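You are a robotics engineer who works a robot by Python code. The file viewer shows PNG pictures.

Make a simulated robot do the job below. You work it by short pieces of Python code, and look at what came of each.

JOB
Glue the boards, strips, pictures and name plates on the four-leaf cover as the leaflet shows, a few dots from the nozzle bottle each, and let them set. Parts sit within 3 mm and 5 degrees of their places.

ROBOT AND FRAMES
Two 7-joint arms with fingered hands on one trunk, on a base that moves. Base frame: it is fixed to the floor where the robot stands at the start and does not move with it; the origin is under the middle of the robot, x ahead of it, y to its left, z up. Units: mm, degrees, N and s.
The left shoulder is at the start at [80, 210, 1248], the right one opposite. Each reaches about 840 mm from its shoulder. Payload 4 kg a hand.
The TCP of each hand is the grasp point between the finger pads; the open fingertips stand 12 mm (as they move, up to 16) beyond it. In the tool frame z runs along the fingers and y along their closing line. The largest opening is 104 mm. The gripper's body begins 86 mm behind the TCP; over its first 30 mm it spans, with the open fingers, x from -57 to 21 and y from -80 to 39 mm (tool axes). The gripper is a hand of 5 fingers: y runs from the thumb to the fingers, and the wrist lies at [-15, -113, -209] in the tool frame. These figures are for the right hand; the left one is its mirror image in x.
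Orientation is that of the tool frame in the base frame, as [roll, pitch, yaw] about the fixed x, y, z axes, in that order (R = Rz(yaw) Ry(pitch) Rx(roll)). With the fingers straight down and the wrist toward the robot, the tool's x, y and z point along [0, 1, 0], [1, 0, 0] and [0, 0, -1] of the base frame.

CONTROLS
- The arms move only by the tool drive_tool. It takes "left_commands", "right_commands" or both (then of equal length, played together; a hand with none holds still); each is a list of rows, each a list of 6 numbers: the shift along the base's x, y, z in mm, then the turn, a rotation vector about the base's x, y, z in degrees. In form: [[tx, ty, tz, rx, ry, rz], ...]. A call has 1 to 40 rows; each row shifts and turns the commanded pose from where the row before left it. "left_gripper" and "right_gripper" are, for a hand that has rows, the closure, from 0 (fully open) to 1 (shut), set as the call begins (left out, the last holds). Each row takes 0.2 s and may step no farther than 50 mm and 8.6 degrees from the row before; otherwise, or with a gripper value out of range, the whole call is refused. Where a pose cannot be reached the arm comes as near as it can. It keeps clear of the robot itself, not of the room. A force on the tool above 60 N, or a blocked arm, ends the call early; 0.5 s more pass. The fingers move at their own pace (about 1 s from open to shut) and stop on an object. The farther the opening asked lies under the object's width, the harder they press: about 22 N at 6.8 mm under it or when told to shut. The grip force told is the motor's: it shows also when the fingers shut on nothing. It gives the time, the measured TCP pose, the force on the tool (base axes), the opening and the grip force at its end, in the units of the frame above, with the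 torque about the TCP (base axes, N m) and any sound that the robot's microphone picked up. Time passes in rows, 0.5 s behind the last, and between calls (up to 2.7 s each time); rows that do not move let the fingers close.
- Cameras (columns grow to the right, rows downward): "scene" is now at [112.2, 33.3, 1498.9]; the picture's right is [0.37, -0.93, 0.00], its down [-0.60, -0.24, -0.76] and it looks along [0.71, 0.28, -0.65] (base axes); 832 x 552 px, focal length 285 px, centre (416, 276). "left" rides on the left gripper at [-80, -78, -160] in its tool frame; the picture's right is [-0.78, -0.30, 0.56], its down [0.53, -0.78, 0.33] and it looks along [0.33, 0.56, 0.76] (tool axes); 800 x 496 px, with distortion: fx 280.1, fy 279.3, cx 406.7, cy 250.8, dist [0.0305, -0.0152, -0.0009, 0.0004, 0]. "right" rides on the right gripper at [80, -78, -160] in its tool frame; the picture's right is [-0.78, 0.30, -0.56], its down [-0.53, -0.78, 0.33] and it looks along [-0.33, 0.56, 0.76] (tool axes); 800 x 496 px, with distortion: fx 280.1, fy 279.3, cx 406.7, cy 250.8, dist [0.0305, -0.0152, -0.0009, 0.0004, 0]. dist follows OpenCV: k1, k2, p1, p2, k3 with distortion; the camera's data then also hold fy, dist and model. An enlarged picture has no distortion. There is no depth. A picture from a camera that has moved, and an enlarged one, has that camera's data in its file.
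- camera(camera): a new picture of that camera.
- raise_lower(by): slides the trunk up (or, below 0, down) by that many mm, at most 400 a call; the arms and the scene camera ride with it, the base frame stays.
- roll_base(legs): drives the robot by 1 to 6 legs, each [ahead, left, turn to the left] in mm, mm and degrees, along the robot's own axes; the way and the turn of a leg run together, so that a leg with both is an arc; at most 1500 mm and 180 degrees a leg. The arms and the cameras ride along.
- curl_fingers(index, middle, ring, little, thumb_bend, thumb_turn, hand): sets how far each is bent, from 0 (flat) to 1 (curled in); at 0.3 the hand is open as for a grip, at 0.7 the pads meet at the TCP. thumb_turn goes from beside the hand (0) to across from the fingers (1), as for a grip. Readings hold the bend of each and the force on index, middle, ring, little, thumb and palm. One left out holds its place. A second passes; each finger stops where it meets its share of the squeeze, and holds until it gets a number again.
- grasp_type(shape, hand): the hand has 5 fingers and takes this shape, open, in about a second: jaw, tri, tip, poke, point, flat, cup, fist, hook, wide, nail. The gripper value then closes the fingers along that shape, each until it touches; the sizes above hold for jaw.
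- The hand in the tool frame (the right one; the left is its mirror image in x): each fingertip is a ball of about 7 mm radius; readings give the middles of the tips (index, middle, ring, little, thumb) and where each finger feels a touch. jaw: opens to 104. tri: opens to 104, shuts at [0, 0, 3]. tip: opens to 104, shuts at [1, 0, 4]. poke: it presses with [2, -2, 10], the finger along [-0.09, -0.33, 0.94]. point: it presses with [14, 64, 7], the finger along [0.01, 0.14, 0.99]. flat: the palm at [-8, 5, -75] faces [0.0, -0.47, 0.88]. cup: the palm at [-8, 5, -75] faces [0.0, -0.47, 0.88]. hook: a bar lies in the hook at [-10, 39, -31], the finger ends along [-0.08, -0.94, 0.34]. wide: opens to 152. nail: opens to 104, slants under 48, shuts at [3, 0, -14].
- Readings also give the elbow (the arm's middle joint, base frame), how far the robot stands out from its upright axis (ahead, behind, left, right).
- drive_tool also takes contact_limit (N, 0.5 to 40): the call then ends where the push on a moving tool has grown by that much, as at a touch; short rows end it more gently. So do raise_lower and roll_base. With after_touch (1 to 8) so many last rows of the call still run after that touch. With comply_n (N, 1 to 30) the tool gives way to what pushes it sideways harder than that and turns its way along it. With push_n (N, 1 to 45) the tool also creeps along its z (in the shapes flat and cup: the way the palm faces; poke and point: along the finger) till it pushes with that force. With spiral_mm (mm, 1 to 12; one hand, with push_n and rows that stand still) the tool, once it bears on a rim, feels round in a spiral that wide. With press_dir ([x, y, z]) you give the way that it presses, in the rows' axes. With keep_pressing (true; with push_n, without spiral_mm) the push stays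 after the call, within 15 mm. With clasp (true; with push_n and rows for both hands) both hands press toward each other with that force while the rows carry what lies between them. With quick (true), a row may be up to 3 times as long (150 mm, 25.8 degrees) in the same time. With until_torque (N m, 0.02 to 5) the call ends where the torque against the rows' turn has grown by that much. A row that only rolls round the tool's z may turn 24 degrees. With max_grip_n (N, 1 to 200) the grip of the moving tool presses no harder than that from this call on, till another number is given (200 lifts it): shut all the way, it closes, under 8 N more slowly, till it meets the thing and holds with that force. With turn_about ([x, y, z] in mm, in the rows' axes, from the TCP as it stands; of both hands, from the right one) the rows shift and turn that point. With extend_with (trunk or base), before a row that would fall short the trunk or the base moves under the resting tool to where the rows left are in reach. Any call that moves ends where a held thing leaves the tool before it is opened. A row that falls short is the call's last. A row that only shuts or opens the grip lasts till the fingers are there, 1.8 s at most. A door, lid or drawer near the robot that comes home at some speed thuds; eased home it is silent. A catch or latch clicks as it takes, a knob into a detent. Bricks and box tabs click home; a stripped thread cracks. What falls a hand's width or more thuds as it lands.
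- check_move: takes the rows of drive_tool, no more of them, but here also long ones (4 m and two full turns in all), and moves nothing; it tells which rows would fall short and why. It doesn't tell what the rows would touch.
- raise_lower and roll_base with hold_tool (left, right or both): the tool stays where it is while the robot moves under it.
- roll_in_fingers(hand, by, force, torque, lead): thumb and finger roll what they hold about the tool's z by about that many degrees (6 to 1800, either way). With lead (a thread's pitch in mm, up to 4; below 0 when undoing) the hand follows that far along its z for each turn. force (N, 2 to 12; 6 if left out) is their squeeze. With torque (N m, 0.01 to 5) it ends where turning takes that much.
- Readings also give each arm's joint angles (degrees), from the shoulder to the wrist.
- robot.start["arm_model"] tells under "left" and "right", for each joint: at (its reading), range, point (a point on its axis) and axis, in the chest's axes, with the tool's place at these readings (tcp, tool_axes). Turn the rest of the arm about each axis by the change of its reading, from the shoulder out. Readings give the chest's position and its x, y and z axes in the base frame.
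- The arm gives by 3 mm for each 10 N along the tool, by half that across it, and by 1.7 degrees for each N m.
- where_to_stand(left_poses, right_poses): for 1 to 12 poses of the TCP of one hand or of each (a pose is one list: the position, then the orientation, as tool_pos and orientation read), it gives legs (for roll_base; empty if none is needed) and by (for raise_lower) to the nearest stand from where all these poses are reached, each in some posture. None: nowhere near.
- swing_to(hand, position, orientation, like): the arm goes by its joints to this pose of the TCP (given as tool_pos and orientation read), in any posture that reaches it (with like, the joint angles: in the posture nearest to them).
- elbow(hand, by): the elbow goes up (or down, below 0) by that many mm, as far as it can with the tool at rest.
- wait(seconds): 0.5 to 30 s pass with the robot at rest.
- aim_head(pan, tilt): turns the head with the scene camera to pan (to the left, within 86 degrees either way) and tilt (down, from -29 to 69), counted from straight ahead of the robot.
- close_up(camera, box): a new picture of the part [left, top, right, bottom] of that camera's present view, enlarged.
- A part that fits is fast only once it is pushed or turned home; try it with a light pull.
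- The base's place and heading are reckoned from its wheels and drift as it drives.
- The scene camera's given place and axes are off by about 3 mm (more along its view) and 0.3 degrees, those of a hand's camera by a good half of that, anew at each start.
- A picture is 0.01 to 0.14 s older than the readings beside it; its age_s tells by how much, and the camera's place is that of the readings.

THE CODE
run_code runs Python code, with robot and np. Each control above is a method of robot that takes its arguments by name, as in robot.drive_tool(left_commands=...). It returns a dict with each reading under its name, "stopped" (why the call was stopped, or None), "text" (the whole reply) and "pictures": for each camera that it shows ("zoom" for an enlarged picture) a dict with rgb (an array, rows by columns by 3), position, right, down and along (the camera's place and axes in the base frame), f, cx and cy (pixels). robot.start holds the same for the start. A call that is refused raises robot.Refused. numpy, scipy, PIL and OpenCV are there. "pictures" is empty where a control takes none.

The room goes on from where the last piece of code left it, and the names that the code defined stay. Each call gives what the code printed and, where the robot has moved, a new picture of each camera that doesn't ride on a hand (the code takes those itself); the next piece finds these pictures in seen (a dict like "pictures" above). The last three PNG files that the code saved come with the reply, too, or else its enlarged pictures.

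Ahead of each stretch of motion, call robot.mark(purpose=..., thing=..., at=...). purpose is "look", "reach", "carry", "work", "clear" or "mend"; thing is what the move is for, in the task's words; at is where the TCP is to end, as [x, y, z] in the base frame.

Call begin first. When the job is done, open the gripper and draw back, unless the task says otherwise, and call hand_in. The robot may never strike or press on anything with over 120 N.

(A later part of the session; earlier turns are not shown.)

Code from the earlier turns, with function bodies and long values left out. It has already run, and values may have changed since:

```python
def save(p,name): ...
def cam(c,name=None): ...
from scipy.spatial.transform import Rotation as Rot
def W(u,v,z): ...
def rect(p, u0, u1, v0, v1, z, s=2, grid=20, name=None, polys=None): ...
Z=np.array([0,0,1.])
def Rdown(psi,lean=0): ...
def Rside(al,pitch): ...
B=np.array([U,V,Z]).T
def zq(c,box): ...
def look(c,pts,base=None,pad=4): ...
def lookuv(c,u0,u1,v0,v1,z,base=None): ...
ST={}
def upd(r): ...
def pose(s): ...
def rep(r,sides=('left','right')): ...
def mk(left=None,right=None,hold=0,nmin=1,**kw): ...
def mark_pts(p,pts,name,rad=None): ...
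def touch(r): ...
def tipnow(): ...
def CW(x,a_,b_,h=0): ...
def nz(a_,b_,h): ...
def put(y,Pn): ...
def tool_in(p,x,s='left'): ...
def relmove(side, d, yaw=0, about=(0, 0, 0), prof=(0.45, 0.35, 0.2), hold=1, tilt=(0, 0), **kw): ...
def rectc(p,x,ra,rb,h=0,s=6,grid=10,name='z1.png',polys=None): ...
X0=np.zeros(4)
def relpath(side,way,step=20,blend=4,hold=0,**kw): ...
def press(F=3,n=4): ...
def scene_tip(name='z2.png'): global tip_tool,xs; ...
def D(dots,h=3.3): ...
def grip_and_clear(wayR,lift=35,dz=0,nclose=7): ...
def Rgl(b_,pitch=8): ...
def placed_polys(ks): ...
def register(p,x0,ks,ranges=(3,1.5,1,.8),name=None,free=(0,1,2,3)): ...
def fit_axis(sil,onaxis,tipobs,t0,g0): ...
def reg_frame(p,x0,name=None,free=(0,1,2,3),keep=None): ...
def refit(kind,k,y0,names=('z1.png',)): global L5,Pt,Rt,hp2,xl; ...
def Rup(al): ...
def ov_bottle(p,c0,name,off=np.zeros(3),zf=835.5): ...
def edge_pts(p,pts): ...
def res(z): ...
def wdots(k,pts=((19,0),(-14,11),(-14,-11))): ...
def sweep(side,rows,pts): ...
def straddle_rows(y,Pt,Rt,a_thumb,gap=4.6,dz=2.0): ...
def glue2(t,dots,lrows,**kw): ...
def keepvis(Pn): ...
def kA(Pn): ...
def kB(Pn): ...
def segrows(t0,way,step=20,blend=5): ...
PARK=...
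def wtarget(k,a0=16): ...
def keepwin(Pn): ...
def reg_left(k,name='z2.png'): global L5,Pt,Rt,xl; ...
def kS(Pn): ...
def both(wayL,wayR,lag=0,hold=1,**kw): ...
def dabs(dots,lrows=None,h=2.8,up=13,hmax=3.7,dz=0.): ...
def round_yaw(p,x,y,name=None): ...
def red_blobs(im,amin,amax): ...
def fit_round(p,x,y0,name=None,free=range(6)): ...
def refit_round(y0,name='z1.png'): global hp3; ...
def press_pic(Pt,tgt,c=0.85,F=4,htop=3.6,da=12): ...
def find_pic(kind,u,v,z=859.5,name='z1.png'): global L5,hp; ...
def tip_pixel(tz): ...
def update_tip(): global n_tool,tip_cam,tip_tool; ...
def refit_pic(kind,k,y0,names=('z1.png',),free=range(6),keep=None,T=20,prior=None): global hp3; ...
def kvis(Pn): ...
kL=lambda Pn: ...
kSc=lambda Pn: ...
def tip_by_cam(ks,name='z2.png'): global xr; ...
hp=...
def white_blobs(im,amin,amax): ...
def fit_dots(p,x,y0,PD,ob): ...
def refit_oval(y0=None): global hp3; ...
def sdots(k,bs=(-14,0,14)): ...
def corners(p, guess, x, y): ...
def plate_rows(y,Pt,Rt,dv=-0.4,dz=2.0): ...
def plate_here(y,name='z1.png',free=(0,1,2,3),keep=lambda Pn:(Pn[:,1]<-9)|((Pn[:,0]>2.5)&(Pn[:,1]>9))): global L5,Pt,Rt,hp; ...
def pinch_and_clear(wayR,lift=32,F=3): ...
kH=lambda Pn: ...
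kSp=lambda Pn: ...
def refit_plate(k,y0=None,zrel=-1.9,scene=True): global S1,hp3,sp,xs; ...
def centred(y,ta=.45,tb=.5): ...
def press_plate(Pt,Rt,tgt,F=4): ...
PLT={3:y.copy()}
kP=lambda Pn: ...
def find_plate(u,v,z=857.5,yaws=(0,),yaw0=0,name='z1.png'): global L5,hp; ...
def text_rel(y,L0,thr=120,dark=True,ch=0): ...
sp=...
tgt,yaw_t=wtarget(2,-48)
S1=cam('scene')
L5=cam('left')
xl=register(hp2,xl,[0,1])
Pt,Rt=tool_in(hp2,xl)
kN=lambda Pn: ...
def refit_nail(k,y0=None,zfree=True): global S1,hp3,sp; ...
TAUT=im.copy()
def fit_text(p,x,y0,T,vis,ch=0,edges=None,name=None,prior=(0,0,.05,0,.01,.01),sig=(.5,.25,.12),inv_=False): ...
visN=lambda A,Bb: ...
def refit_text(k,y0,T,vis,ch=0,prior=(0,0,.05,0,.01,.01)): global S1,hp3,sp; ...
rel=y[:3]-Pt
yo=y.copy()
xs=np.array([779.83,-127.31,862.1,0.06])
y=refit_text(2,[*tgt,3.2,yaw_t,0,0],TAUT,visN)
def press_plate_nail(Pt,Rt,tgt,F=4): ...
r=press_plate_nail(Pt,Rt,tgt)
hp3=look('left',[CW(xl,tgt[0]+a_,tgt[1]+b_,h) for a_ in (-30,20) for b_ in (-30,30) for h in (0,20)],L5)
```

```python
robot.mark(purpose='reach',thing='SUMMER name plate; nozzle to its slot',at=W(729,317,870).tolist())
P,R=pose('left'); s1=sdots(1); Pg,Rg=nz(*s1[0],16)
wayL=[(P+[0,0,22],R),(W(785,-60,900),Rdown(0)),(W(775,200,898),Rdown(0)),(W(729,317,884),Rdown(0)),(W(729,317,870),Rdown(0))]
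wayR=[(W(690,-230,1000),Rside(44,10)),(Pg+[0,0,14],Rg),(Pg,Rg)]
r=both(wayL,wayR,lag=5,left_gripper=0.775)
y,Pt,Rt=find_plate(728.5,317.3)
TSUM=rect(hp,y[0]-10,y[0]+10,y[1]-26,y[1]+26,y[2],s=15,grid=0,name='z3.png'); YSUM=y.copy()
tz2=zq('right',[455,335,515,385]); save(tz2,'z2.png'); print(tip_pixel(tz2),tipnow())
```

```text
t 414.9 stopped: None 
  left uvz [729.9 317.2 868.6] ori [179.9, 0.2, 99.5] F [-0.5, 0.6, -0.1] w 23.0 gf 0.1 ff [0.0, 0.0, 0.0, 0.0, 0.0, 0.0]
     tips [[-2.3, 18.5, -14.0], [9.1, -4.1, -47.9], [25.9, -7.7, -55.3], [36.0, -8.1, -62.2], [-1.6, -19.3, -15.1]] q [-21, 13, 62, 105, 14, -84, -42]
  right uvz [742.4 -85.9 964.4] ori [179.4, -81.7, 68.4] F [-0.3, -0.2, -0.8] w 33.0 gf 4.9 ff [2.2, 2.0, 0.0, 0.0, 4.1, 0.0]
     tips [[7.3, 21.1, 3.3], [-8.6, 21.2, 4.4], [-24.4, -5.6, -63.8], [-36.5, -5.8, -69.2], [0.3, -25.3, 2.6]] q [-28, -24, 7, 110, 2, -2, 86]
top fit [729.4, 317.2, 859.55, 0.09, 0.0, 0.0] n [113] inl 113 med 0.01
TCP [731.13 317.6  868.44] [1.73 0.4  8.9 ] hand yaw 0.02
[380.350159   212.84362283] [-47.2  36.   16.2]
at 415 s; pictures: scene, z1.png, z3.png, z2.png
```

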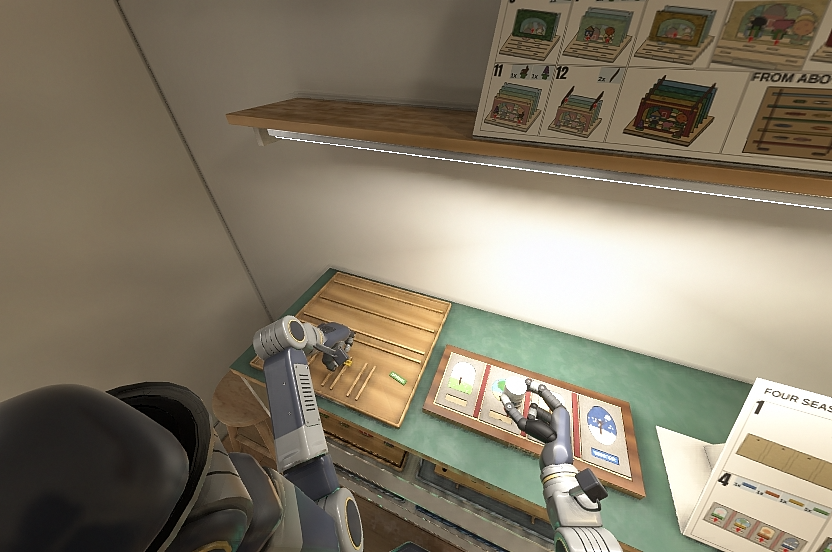

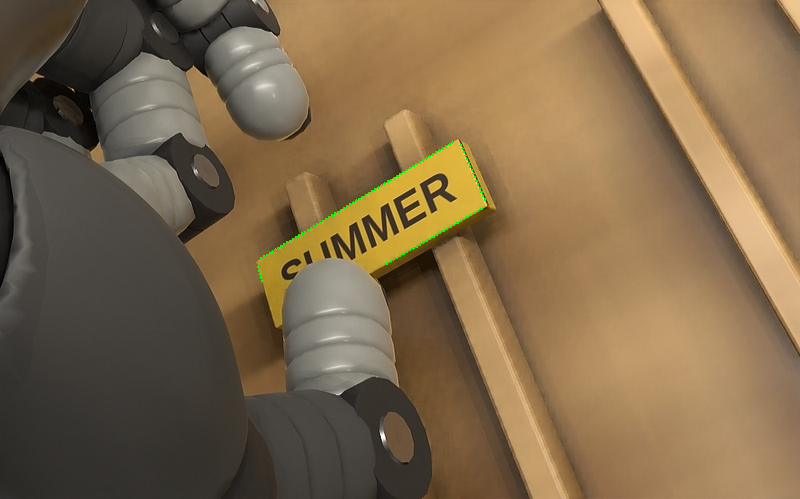

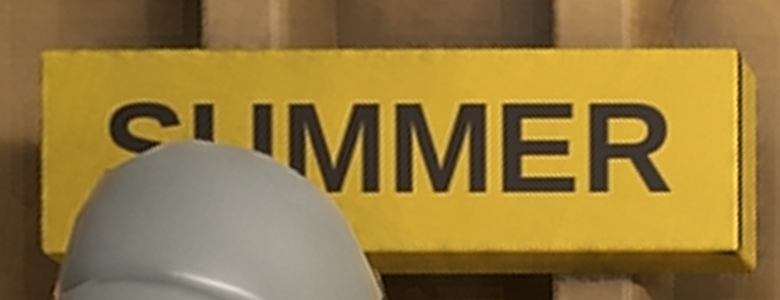

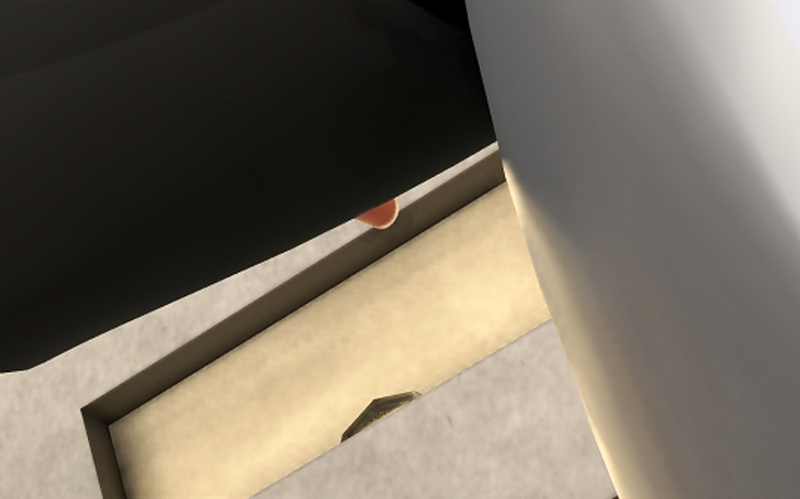

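```python
update_tip()
def dabs(dots,lrows=None,h=2.8,up=14,hmax=3.9,dz=0.):
    for i,(a_,b_) in enumerate(dots):
        t0=tipnow()+[0,0,dz]
        if i==0: way=[(a_,b_,max(t0[2]-5,9)),(a_,b_,h)] if np.hypot(t0[0]-a_,t0[1]-b_)>2.5 else [(a_,b_,h)]; rows=segrows(t0,way,step=8)
        else:
            d=np.array([a_,b_,0])-[t0[0],t0[1],0]; rows=[list(B@w)+[0,0,0] for w in (Z*(up-t0[2])*.75,Z*(up-t0[2])*.25+d*.45,d*.55-Z*(up-h)*.2,-Z*(up-h)*.8)]
        rows=rows+[[0]*6]; kw={}
        if i==0 and lrows:
            n=max(len(rows),len(lrows)+1); rows=[[0]*6]*(n-len(rows))+rows; kw=dict(left_commands=lrows+[[0]*6]*(n-len(lrows)))
        tx=robot.check_move(right_commands=rows,**kw)['text'].split('\n')[0]
        if 'every row' not in tx: raise RuntimeError(tx)
        r=robot.drive_tool(right_commands=rows,**kw); upd(r); t1=tipnow()+[0,0,dz]; print('dab',t1,r['stopped'] or '',r['clock'])
        if r['stopped']: return r
        if t1[2]>hmax:
            r=robot.drive_tool(right_commands=[[0,0,h-.3-t1[2],0,0,0],[0]*6]); upd(r); print('   ->',tipnow()+[0,0,dz])
    print(r['right_finger forces']); return r
lr=plate_rows(y,Pt,Rt,dv=-0.2,dz=-12.0)
dd=[(a_,b_) for a_,b_ in D(s1,3)]; print(np.round(dd,1).tolist())
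robot.mark(purpose='work',thing='three glue dots in the summer slot; left nails astride the SUMMER plate',at=nz(*dd[-1],3)[0].tolist())
r=dabs(dd,lr,dz=0.2); print(r['left_wrist_force'],r['left_finger forces'])
y=plate_here(y,keep=lambda Pn:(Pn[:,1]<-10)|((Pn[:,0]<-2)&(Pn[:,1]>13)&(Pn[:,1]<22)))
yt=fit_text(hp,X0,y,TSUM,lambda A,Bb:(Bb<3)|(A>1.5),prior=(0,0,.02,0,2,2)); print(Pt-yt[:3])
S1=cam('scene'); sp=look('scene',[CW(xs,a_,b_,hh) for a_ in (-75,-20) for b_ in (10,90) for hh in (0,10)],S1); rectc(sp,xs,(-75,-20),(10,90),0,8,10,'z2.png')
tz2=zq('right',[455,335,535,425]); save(tz2,'z3.png')
```

```text
tip px [380. 213.] shift [-0.1 -1.3  5.5] now [-46.9  37.   16.1]
[[-48.3, 36.9], [-48.2, 50.9], [-48.1, 64.9]]
dab [-49.1  38.2   3.1]  416.5
dab [-47.5  50.2   3.6]  417.6
dab [-49.6  65.6   2.4]  418.7
[2.3, 2.1, 0.1, 0.1, 4.1, 0.0]
[-0.4, -0.1, -0.5] [0.0, 0.0, 0.1, 0.0, 0.0, 0.0]
top fit [728.7, 316.75, 858.29, 0.19, 0.0, 0.0] n [59] inl 59 med 0.0
TCP-plate [  0.36  -0.39 -12.46]
text fit [729.19, 317.11, 857.4, 0.2, -0.01, 0.17] res 0.157
[ -0.13115946  -0.75711335 -11.5661293 ]
at 419 s; pictures: scene, z1.png, z2.png, z3.png
```

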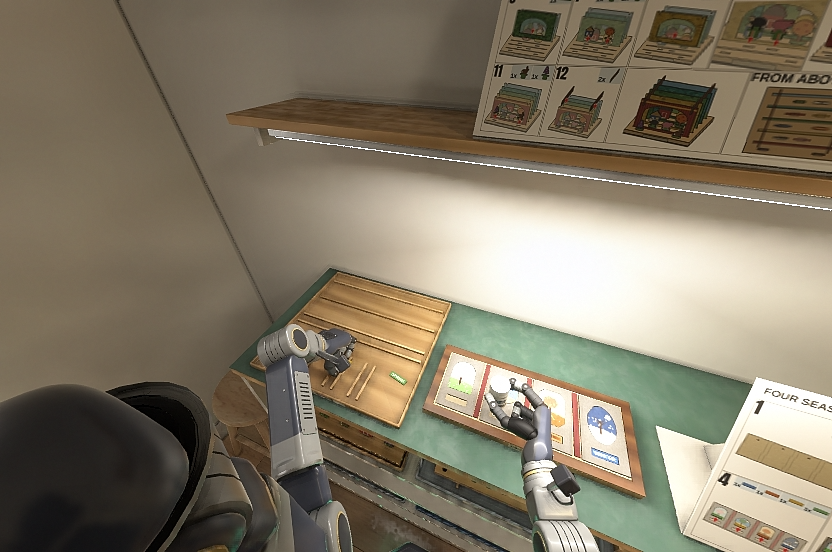

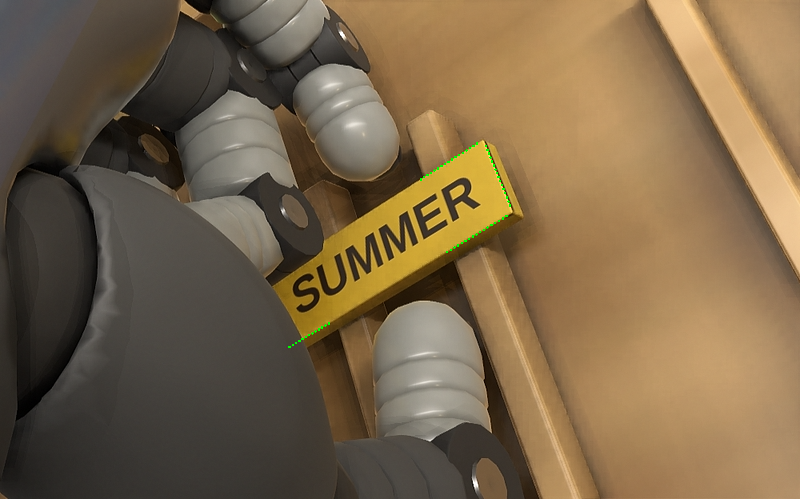

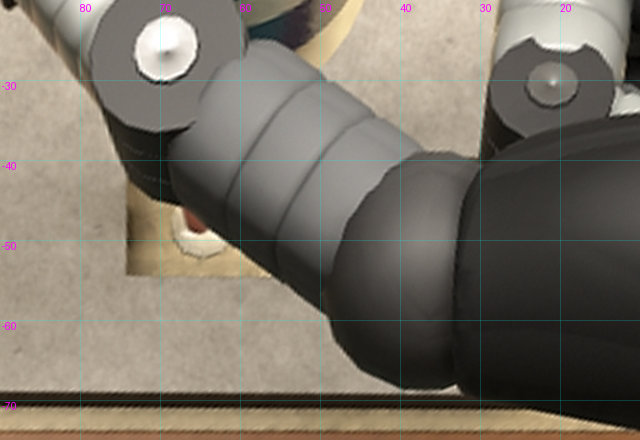

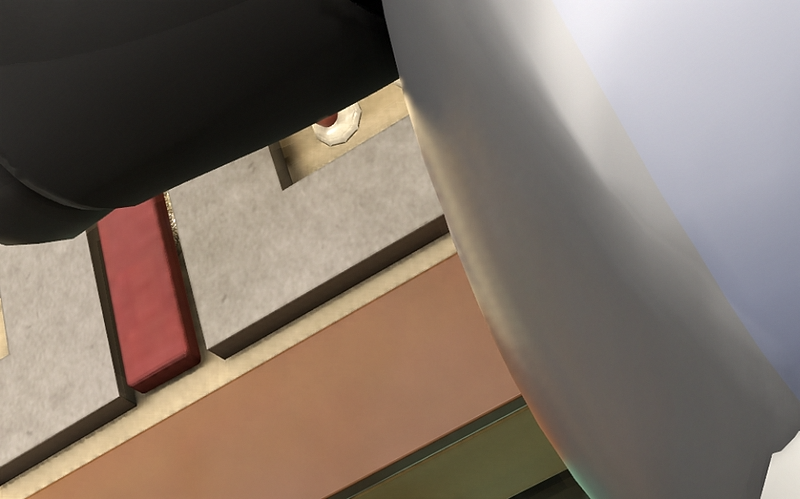

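```python
ym=(y+yt)/2; ym[4:]=0; TSUM2=rect(hp,ym[0]-10,ym[0]+10,ym[1]-26,ym[1]+26,ym[2],s=15,grid=0); YS2=ym.copy()
def close_and_clear(wayR):
    cr=mk(right=wayR)['right_commands']; cl=[[0]*6]*len(cr)
    tx=robot.check_move(left_commands=cl,right_commands=cr)['text'].split('\n')[0]
    if 'every row' not in tx: raise RuntimeError(tx)
    r=robot.drive_tool(left_commands=cl,right_commands=cr,left_gripper=1.0); rep(r,['left']); touch(r); return r
robot.mark(purpose='reach',thing='grip the SUMMER plate; bottle out of the way',at=pose('left')[0].tolist())
P,R=pose('right'); r=close_and_clear([(P+[0,0,34],R)]+PARK[1])
L5=cam('left'); hp=lookuv('left',y[0]-26,y[0]+26,y[1]-30,y[1]+30,y[2],L5); Pt,Rt=tool_in(hp,X0)
y=fit_text(hp,X0,[ym[0]-1.5,ym[1],ym[2],0,0,0],TSUM2,visN,name='z1.png',sig=(1.2,.6,.25,.12)); print(y[:3]-Pt)
S1=cam('scene'); sp=look('scene',[CW(xs,a_,b_,hh) for a_ in (-75,-20) for b_ in (10,90) for hh in (0,10)],S1); rectc(sp,xs,(-75,-20),(10,90),0,8,10,'z2.png')
```

```text
t 421.4 stopped: None 
  left uvz [727.8 315.2 847.4] ori [179.9, 0.2, 99.6] F [0.6, 0.0, 0.6] w 7.7 gf 3.1 ff [5.4, 0.0, 0.0, 0.0, 4.4, 0.1]
     tips [[-3.1, 10.3, -12.9], [8.9, -2.9, -56.9], [24.2, -5.3, -63.1], [36.9, -5.4, -68.6], [-2.5, -15.1, -14.8]] q [-22, 10, 62, 103, 16, -79, -41]
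['left_touch: [[-1.5, 5.4, -7.8], -, -, -, [-1.9, -7.8, -9.1]]', 'right_touch: [[7.5, 18.0, 2.9], [-8.9, 17.9, 2.7], -, -, [0.0, -18.6, 1.4]]']
text fit [726.29, 316.34, 857.27, -1.27, 0.42, 0.09] res 0.211
[-2.72755122  0.31763682 10.95054464]
at 421 s; pictures: scene, z1.png, z2.png
```

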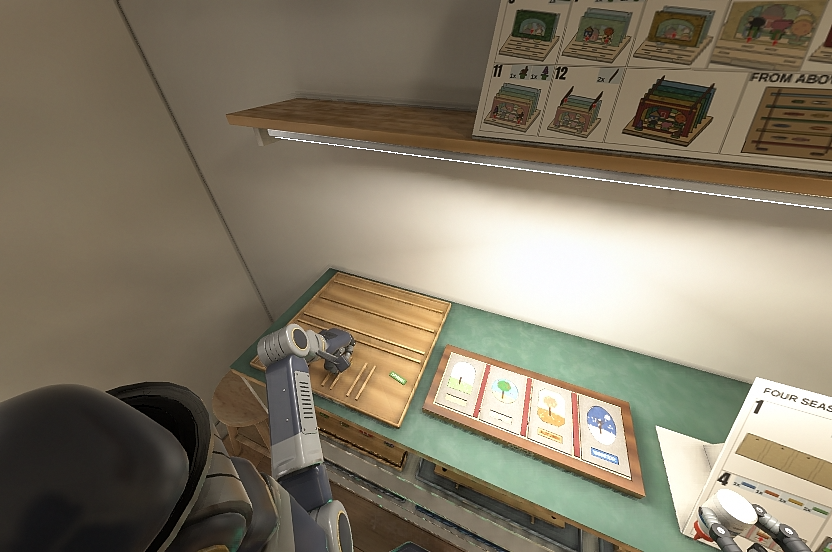

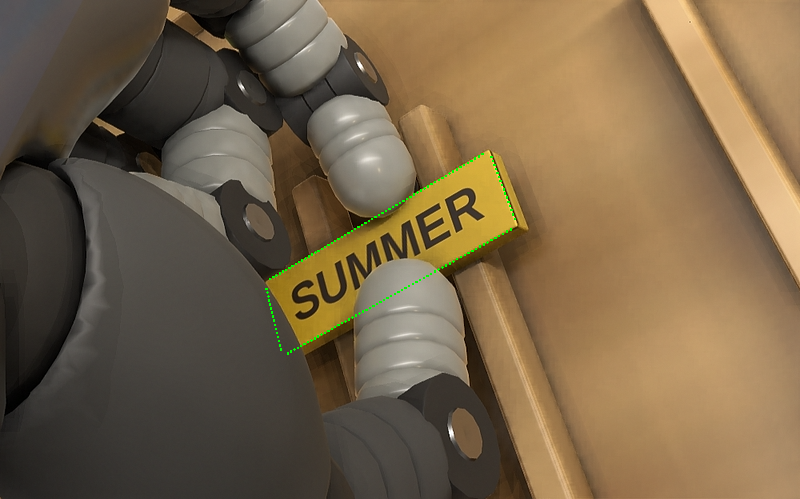

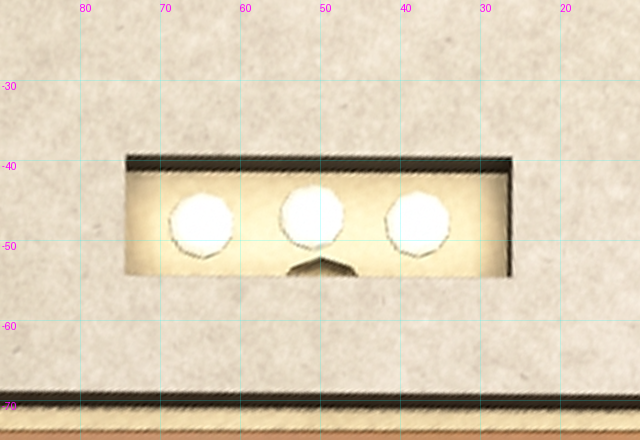

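```python
rel=y[:3]-Pt; hy=np.degrees(np.arctan2(Rt[1,1],Rt[0,1])); xl=np.array([782.0,-130.3,863.2,0.13])
tgt,yaw_t=wtarget(1,-48); P,R=pose('left'); Rl=Rot.from_euler('z',yaw_t+.1-y[3],degrees=True).as_matrix()@R
Pd=W(xl[0]+tgt[0]-rel[0],xl[1]+tgt[1]-rel[1]-.8,xl[2]+1.5)
robot.mark(purpose='carry',thing='SUMMER plate into its slot',at=(Pd-[0,0,4]).tolist())
c=mk(left=[(P+[0,0,10],R),(W(760,200,867),Rl),(W(765,40,867),Rl),(Pd+[0,0,-1],Rl),(Pd-[0,0,8],Rl)],step=42,hold=1)['left_commands']
rows=[[0,0,8,0,0,0]]+c; tx=robot.check_move(left_commands=rows)['text'].split('\n')[0]; print(len(rows),tx)
assert 'every row' in tx
r=robot.drive_tool(left_commands=rows); rep(r,['left']); touch(r)
if not r['stopped']: y=refit_text(1,lambda Pt:[*(Pt+rel),yaw_t,0,0],TSUM2,visN)
```

```text
14 every row is in reach
t 425.4 stopped: None 
  left uvz [735.5 -80.6 865.5] ori [180.0, 0.1, 100.0] F [0.5, 0.3, 0.3] w 7.4 gf 5.0 ff [4.9, 0.0, 0.0, 0.1, 4.9, 0.0]
     tips [[-3.1, 10.3, -12.9], [8.9, -2.9, -56.9], [25.1, -5.1, -63.9], [36.4, -7.3, -68.7], [-2.5, -15.1, -14.8]] q [-70, 18, 32, 94, -31, -78, 35]
['left_touch: [[-0.4, 4.8, -8.6], -, -, -, [0.3, -9.0, -7.7]]', 'right_touch: [[7.8, 18.5, 3.1], [-9.7, 18.4, 3.7], -, -, [0.1, -19.4, 2.1]]']
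reg [ 7.8170e+02 -1.2943e+02  8.6391e+02  2.1000e-01]
TCP [-44.32  50.74   1.27]
text fit [-47.28, 50.98, 11.74, 0.13, 6.22, -1.63] res 0.337
  off [1.12 0.32] yaw 0.48 rel [-2.96  0.24 10.47]
at 425 s; pictures: scene, z3.png, z1.png, z2.png
```

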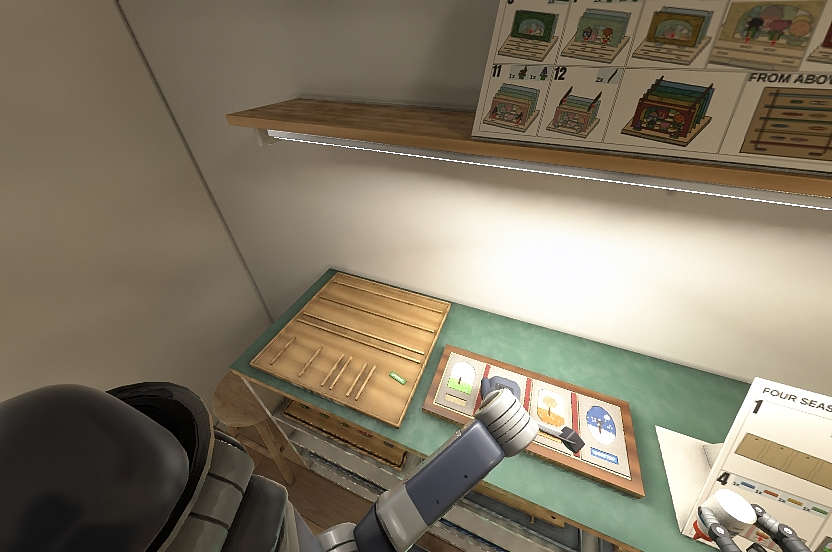

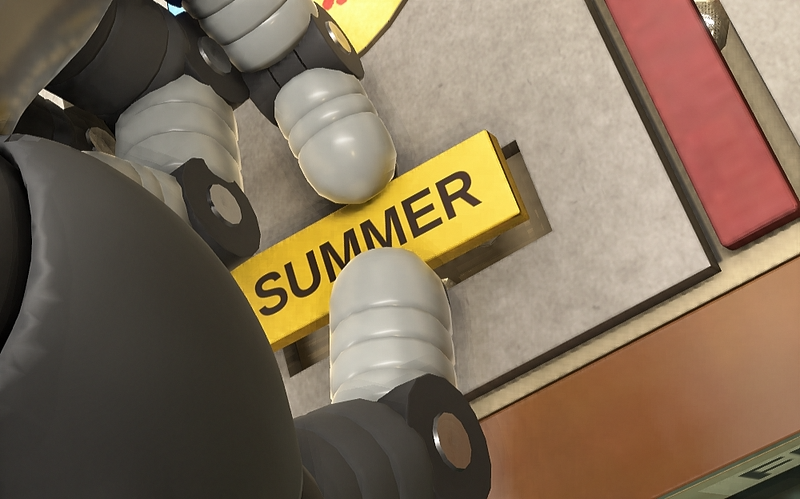

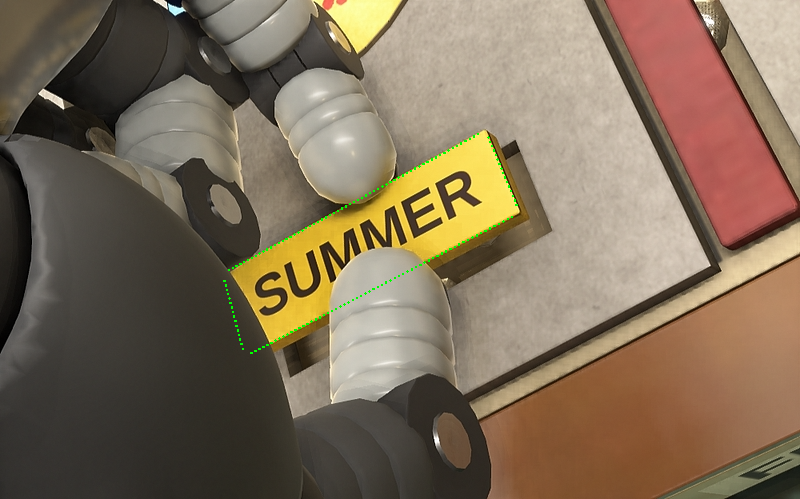

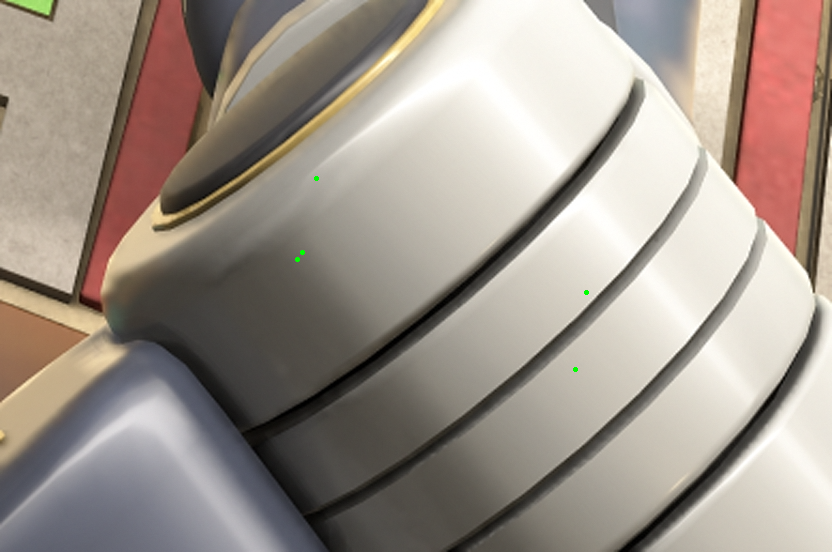

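```python
rows=[list(B@[-.7,-.4,-1.0])+[0,0,-.25],list(B@[-.3,-.2,-1.8])+[0,0,-.15],[0,0,-1.3,0,0,0],[0]*6]
r=robot.drive_tool(left_commands=rows); rep(r,[]); print(r['left_wrist_force'],r['left_finger forces'])
rel=y[:3]-Pt; yo=y.copy(); visN2=lambda A,Bb:((Bb<-7)|((Bb>11)&(Bb<19.5))|((A>1.5)&(Bb<19.5)))
y=refit_text(1,lambda Pt:[*(Pt+rel),yaw_t,yo[4],yo[5]],TSUM2,visN2)
```

```text
t 426.3 stopped: None 
[0.0, -0.5, -0.1] [4.9, 0.0, 0.0, 0.0, 5.1, 0.0]
reg [ 7.8150e+02 -1.2888e+02  8.6286e+02  1.2000e-01]
TCP [-44.76  50.85  -2.82]
text fit [-47.41, 51.38, 7.06, 0.38, 7.14, -2.02] res 0.229
  off [0.99 0.72] yaw 0.73 rel [-2.64  0.53  9.88]
at 426 s; pictures: scene, z3.png, z1.png, z2.png
```

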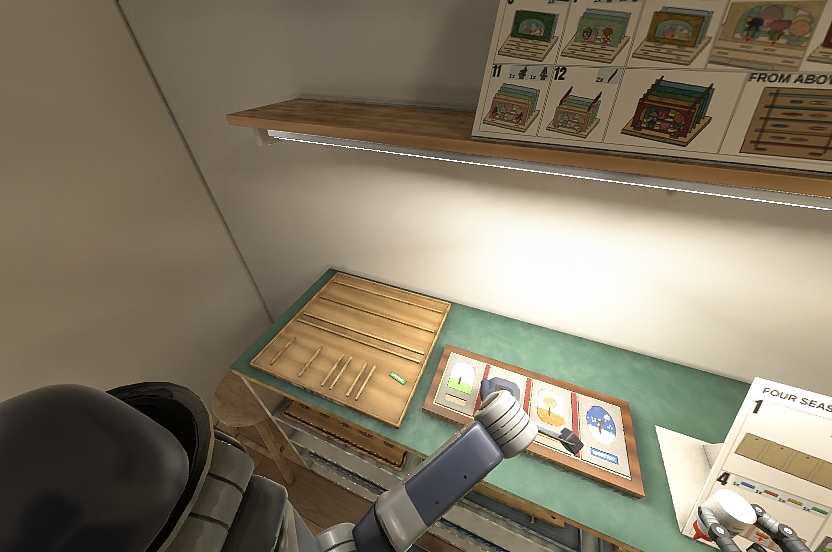

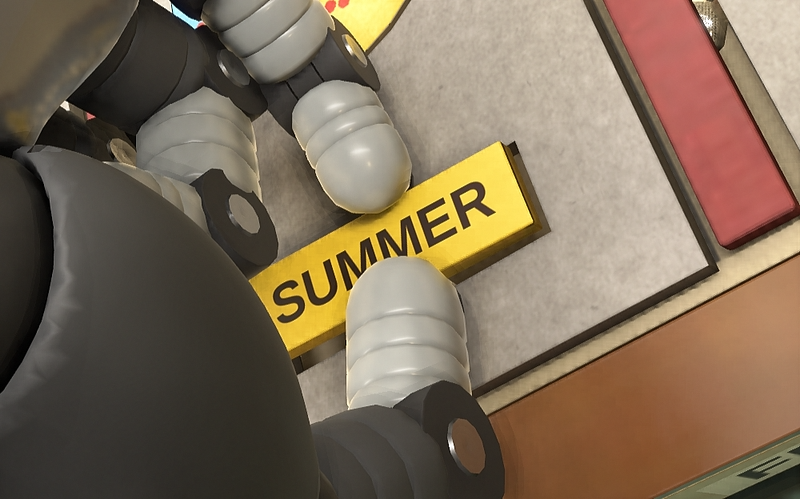

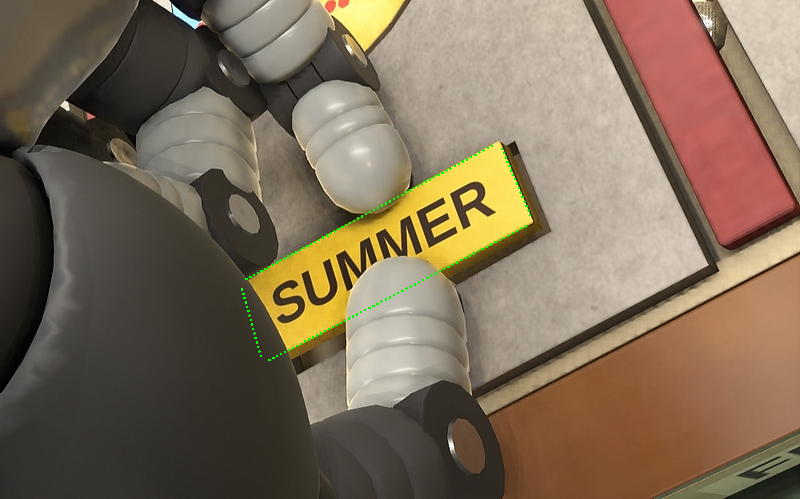

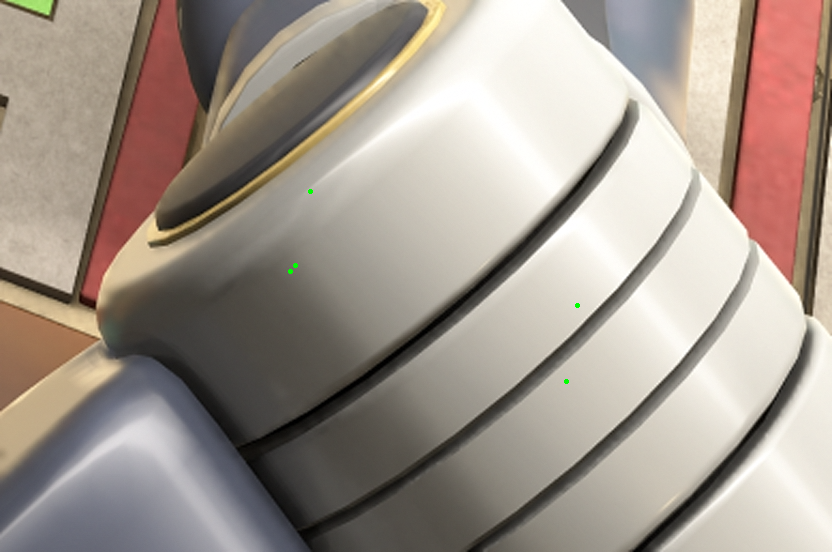

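```python
r=relmove('left',[-.85,-1.0,0],yaw=-.6,about=(-2.7,.5,10),prof=(.6,.4)); print(r['left_wrist_force'],r['left_finger forces'])
rel=y[:3]-Pt; yo=y.copy()
y=refit_text(1,lambda Pt:[*(Pt+rel),yaw_t,yo[4],yo[5]],TSUM2,visN2)
```

```text
[-0.1, -0.3, -0.4] [5.0, 0.1, 0.1, 0.0, 4.9, 0.0]
reg [ 7.8128e+02 -1.3010e+02  8.6265e+02  1.9000e-01]
TCP [-45.52  50.42  -3.18]
text fit [-48.16, 50.96, 6.71, -0.04, 7.34, -2.0] res 0.231
  off [0.23 0.3 ] yaw 0.31 rel [-2.64  0.54  9.89]
at 427 s; pictures: scene, z3.png, z1.png, z2.png
```

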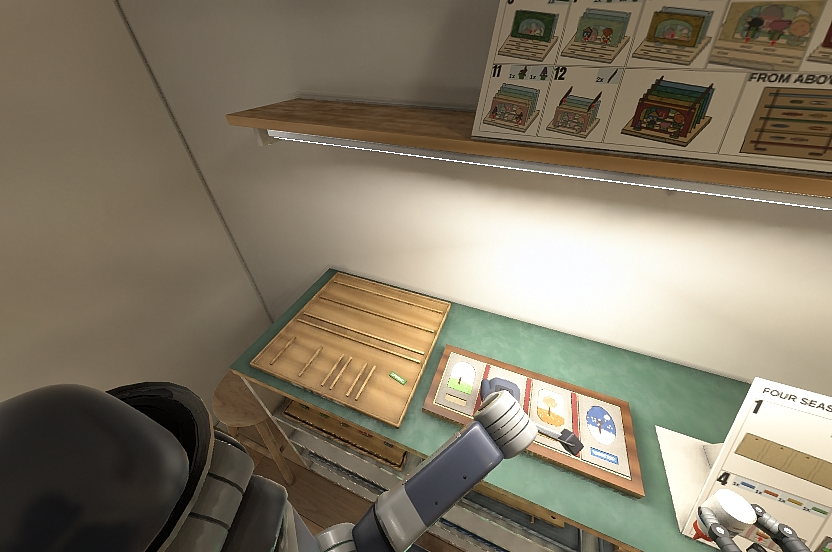

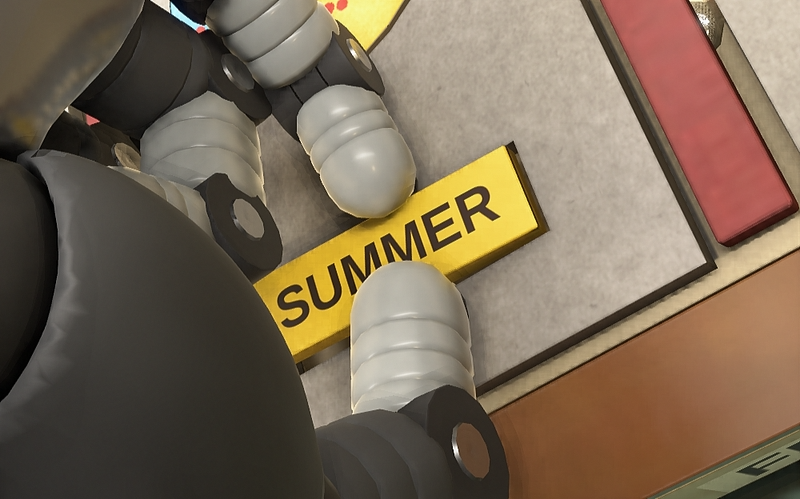

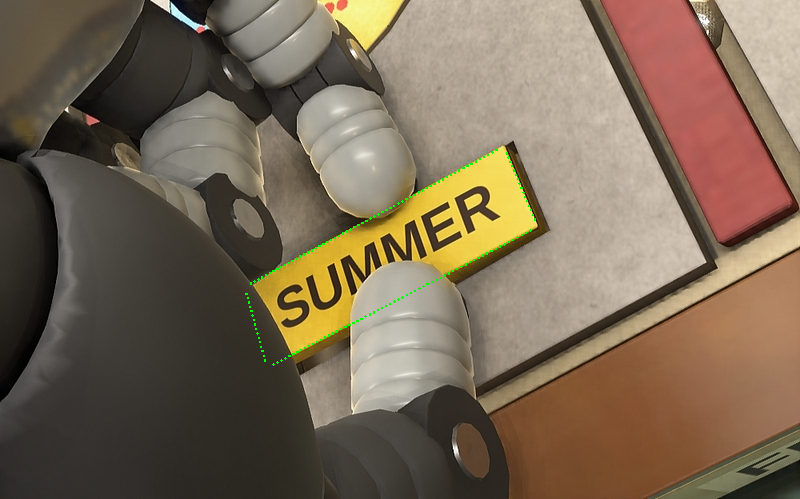

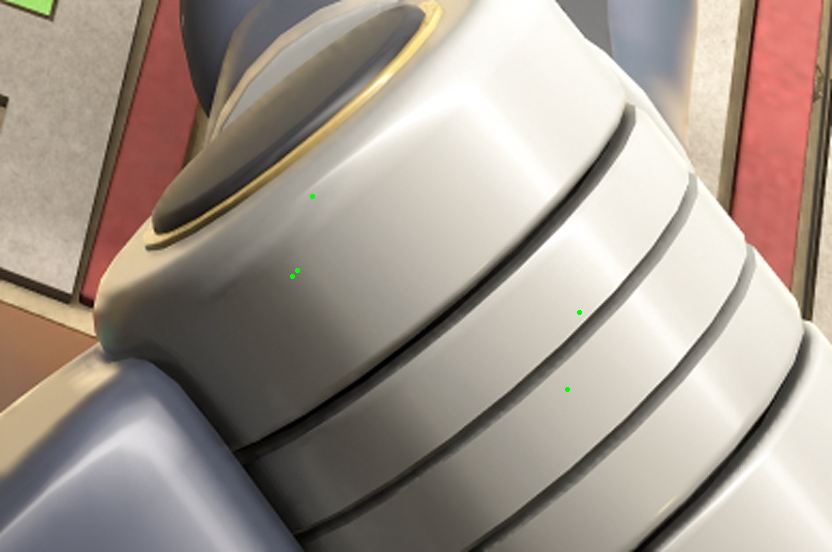

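```python
r=relmove('left',[-.5,-.5,0],prof=(1,)); print(r['left_wrist_force'],r['left_finger forces'])
rel=y[:3]-Pt; yo=y.copy()
y=refit_text(1,lambda Pt:[*(Pt+rel),yaw_t,yo[4],yo[5]],TSUM2,visN2)
o_=y[:2]-tgt; ok=-.85<o_[0]<.25 and -.9<o_[1]<.35
if ok:
    r=robot.drive_tool(left_commands=[[0]*6]*2,left_gripper=0.79); rep(r,[])
    y=refit_text(1,[*tgt,3.,yaw_t,0,0],TSUM2,visN2)
print(ok)
```

```text
[0.5, 0.8, 0.7] [4.5, 0.0, 0.0, 0.1, 4.0, 0.0]
reg [ 7.8111e+02 -1.3014e+02  8.6264e+02  2.4000e-01]
TCP [-45.65  50.16  -2.83]
text fit [-49.44, 50.24, 7.69, -0.52, 5.9, -7.82] res 0.167
  off [-1.04 -0.42] yaw -0.17 rel [-3.79  0.09 10.52]
False
at 428 s; pictures: scene, z3.png, z1.png, z2.png
```

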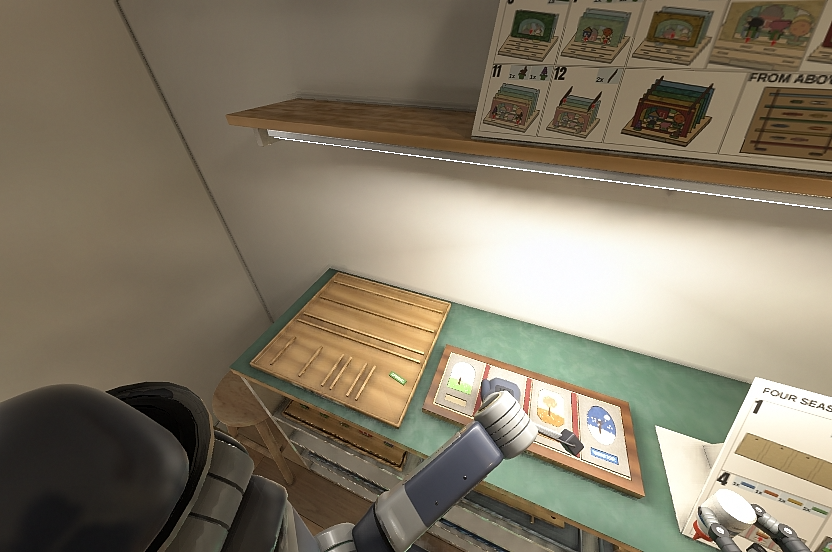

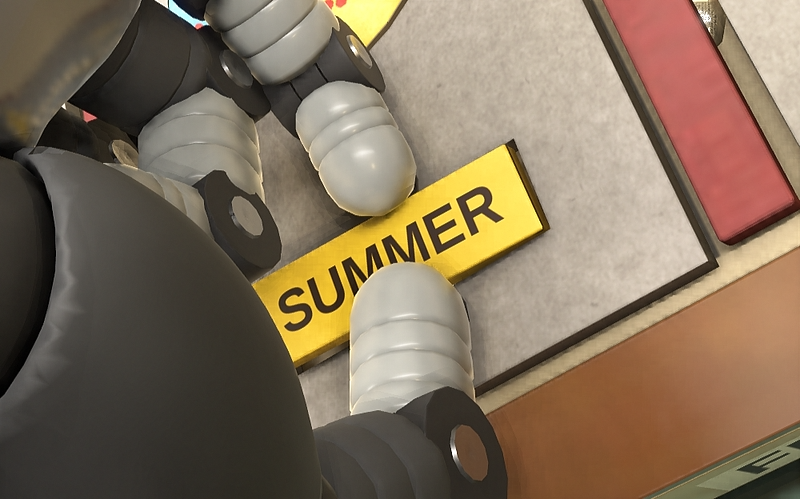

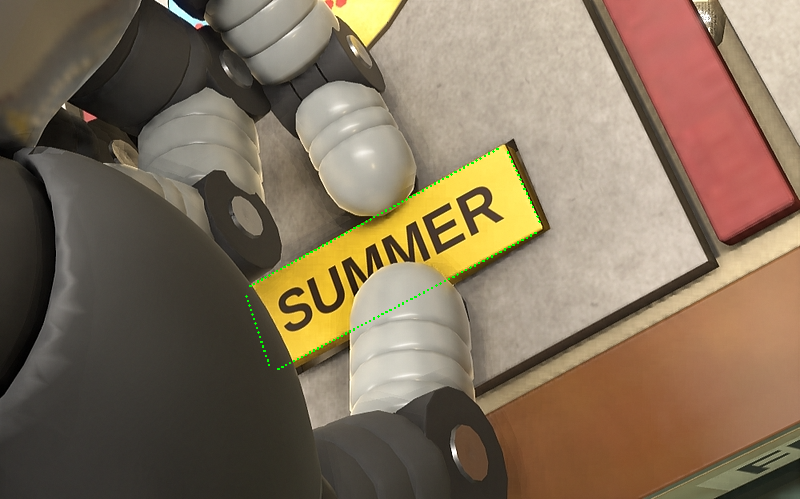

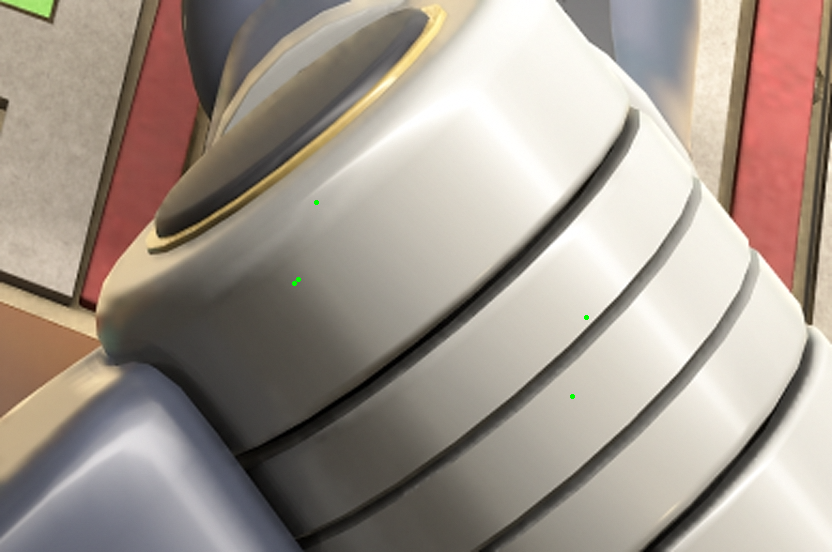

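```python
r=robot.drive_tool(left_commands=[[0]*6]*2,left_gripper=0.79); rep(r,[])
y=refit_text(1,[*tgt,3.,yaw_t,0,0],TSUM2,visN2)
```

```text
t 429.0 stopped: None 
reg [ 7.8044e+02 -1.2930e+02  8.6322e+02  2.9000e-01]
TCP [-45.97  49.94  -2.66]
text fit [-48.72, 50.47, 3.05, -0.14, 0.18, -0.25] res 0.169
  off [-0.32 -0.2 ] yaw 0.21 rel [-2.76  0.53  5.71]
at 429 s; pictures: scene, z3.png, z1.png, z2.png
```

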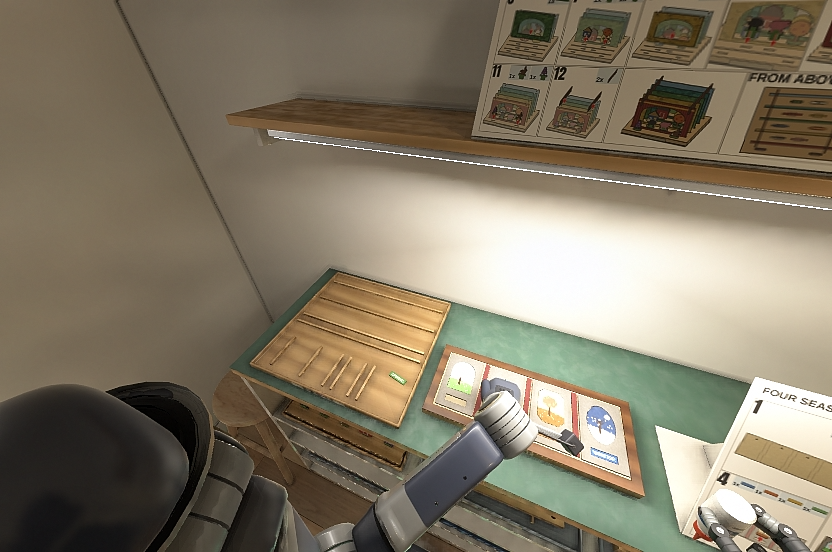

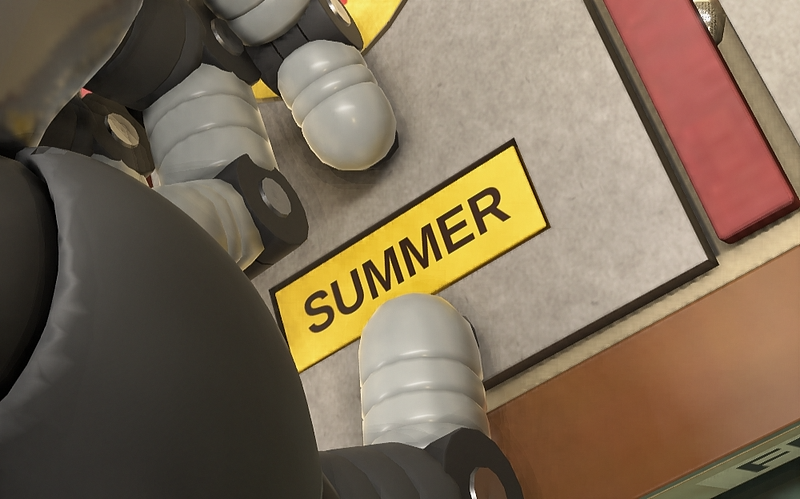

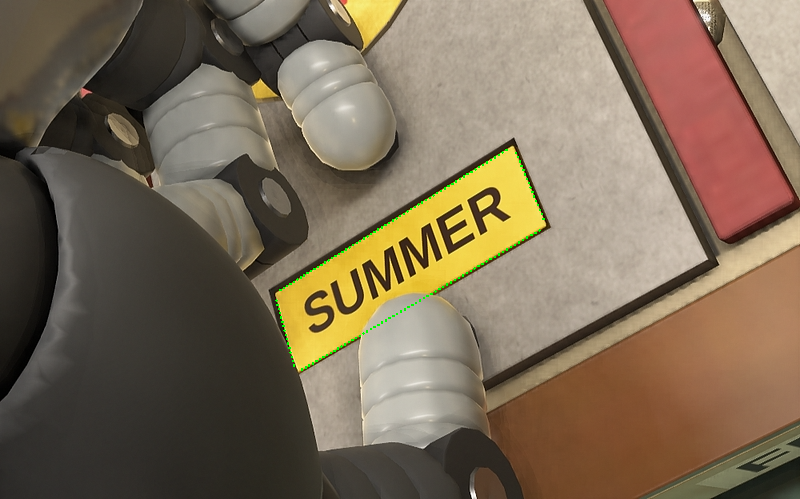

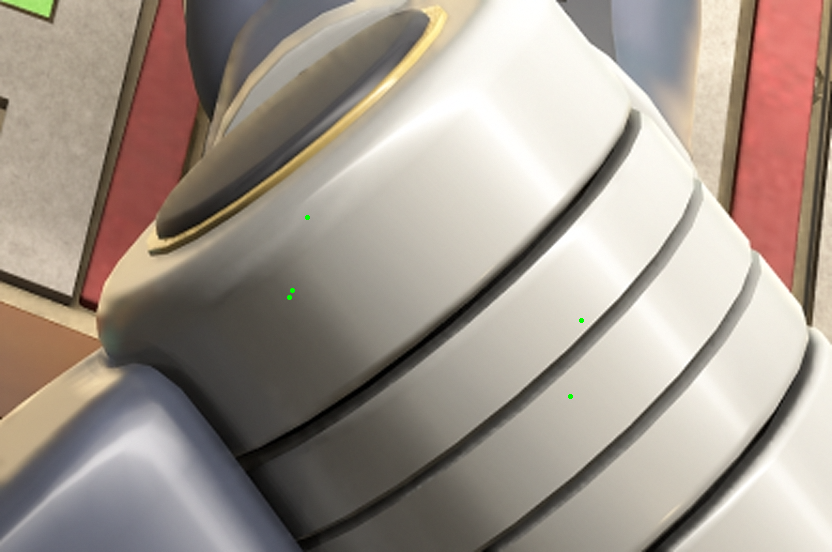

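```python
PLT[1]=y.copy()
robot.mark(purpose='work',thing='press the SUMMER plate onto its glue',at=(pose('left')[0]+B@[-18,0,-2]).tolist())
r=press_plate_nail(Pt,Rt,tgt); touch(r)
reg_left(1,None); print(Pt+Rt@np.array(ST['left_fingertips'][0]))
hp3=look('left',[CW(xl,tgt[0]+a_,tgt[1]+b_,h) for a_ in (-30,20) for b_ in (-30,30) for h in (0,20)],L5); save(hp3,'z1.png')
P,R=pose('left'); s0=sdots(0); Pg,Rg=nz(*s0[0],16); Rs=Rdown(-13.4)
wayL=[(P+[0,0,22],R),(W(760,60,890),Rdown(-6)),(W(742,168.5,878),Rs),(W(742,168.5,862),Rs)]
wayR=[(W(690,-130,1000),Rside(54,10)),(Pg+[0,0,14],Rg),(Pg,Rg)]
n=14; cl=mk(left=wayL,nmin=10)['left_commands']; cr=[[0]*6]*3+mk(right=wayR)['right_commands']; cl=cl+[[0]*6]*(len(cr)-len(cl))
ex=[list(B@[0,0,-13])+[0,0,0],list(B@[0,28,0])+[0,0,0]]; exl=[[0,0,-20,0,0,0],[0]*6]
print(len(cl),len(cr),robot.check_move(left_commands=cl+exl,right_commands=cr+ex)['text'].split('\n')[0])
```

```text
press [716.6 -76.4 857.1] [1.1, 0.5, 3.5] [3.2, 0.0, 0.1, 0.0, 0.0, 0.0] None t 431.7
['left_touch: [[-6.0, 14.9, -7.0], -, -, -, -]', 'right_touch: [[7.8, 17.3, 3.4], [-9.7, 18.2, 2.8], -, -, [-0.3, -19.0, 2.5]]']
reg [ 7.8119e+02 -1.2886e+02  8.6257e+02  1.7000e-01]
TCP [-63.31  55.47  -4.66]
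[-44.73308511  51.78997123   9.6563677 ]
16 16 every row is in reach
at 432 s; pictures: scene, z1.png
```

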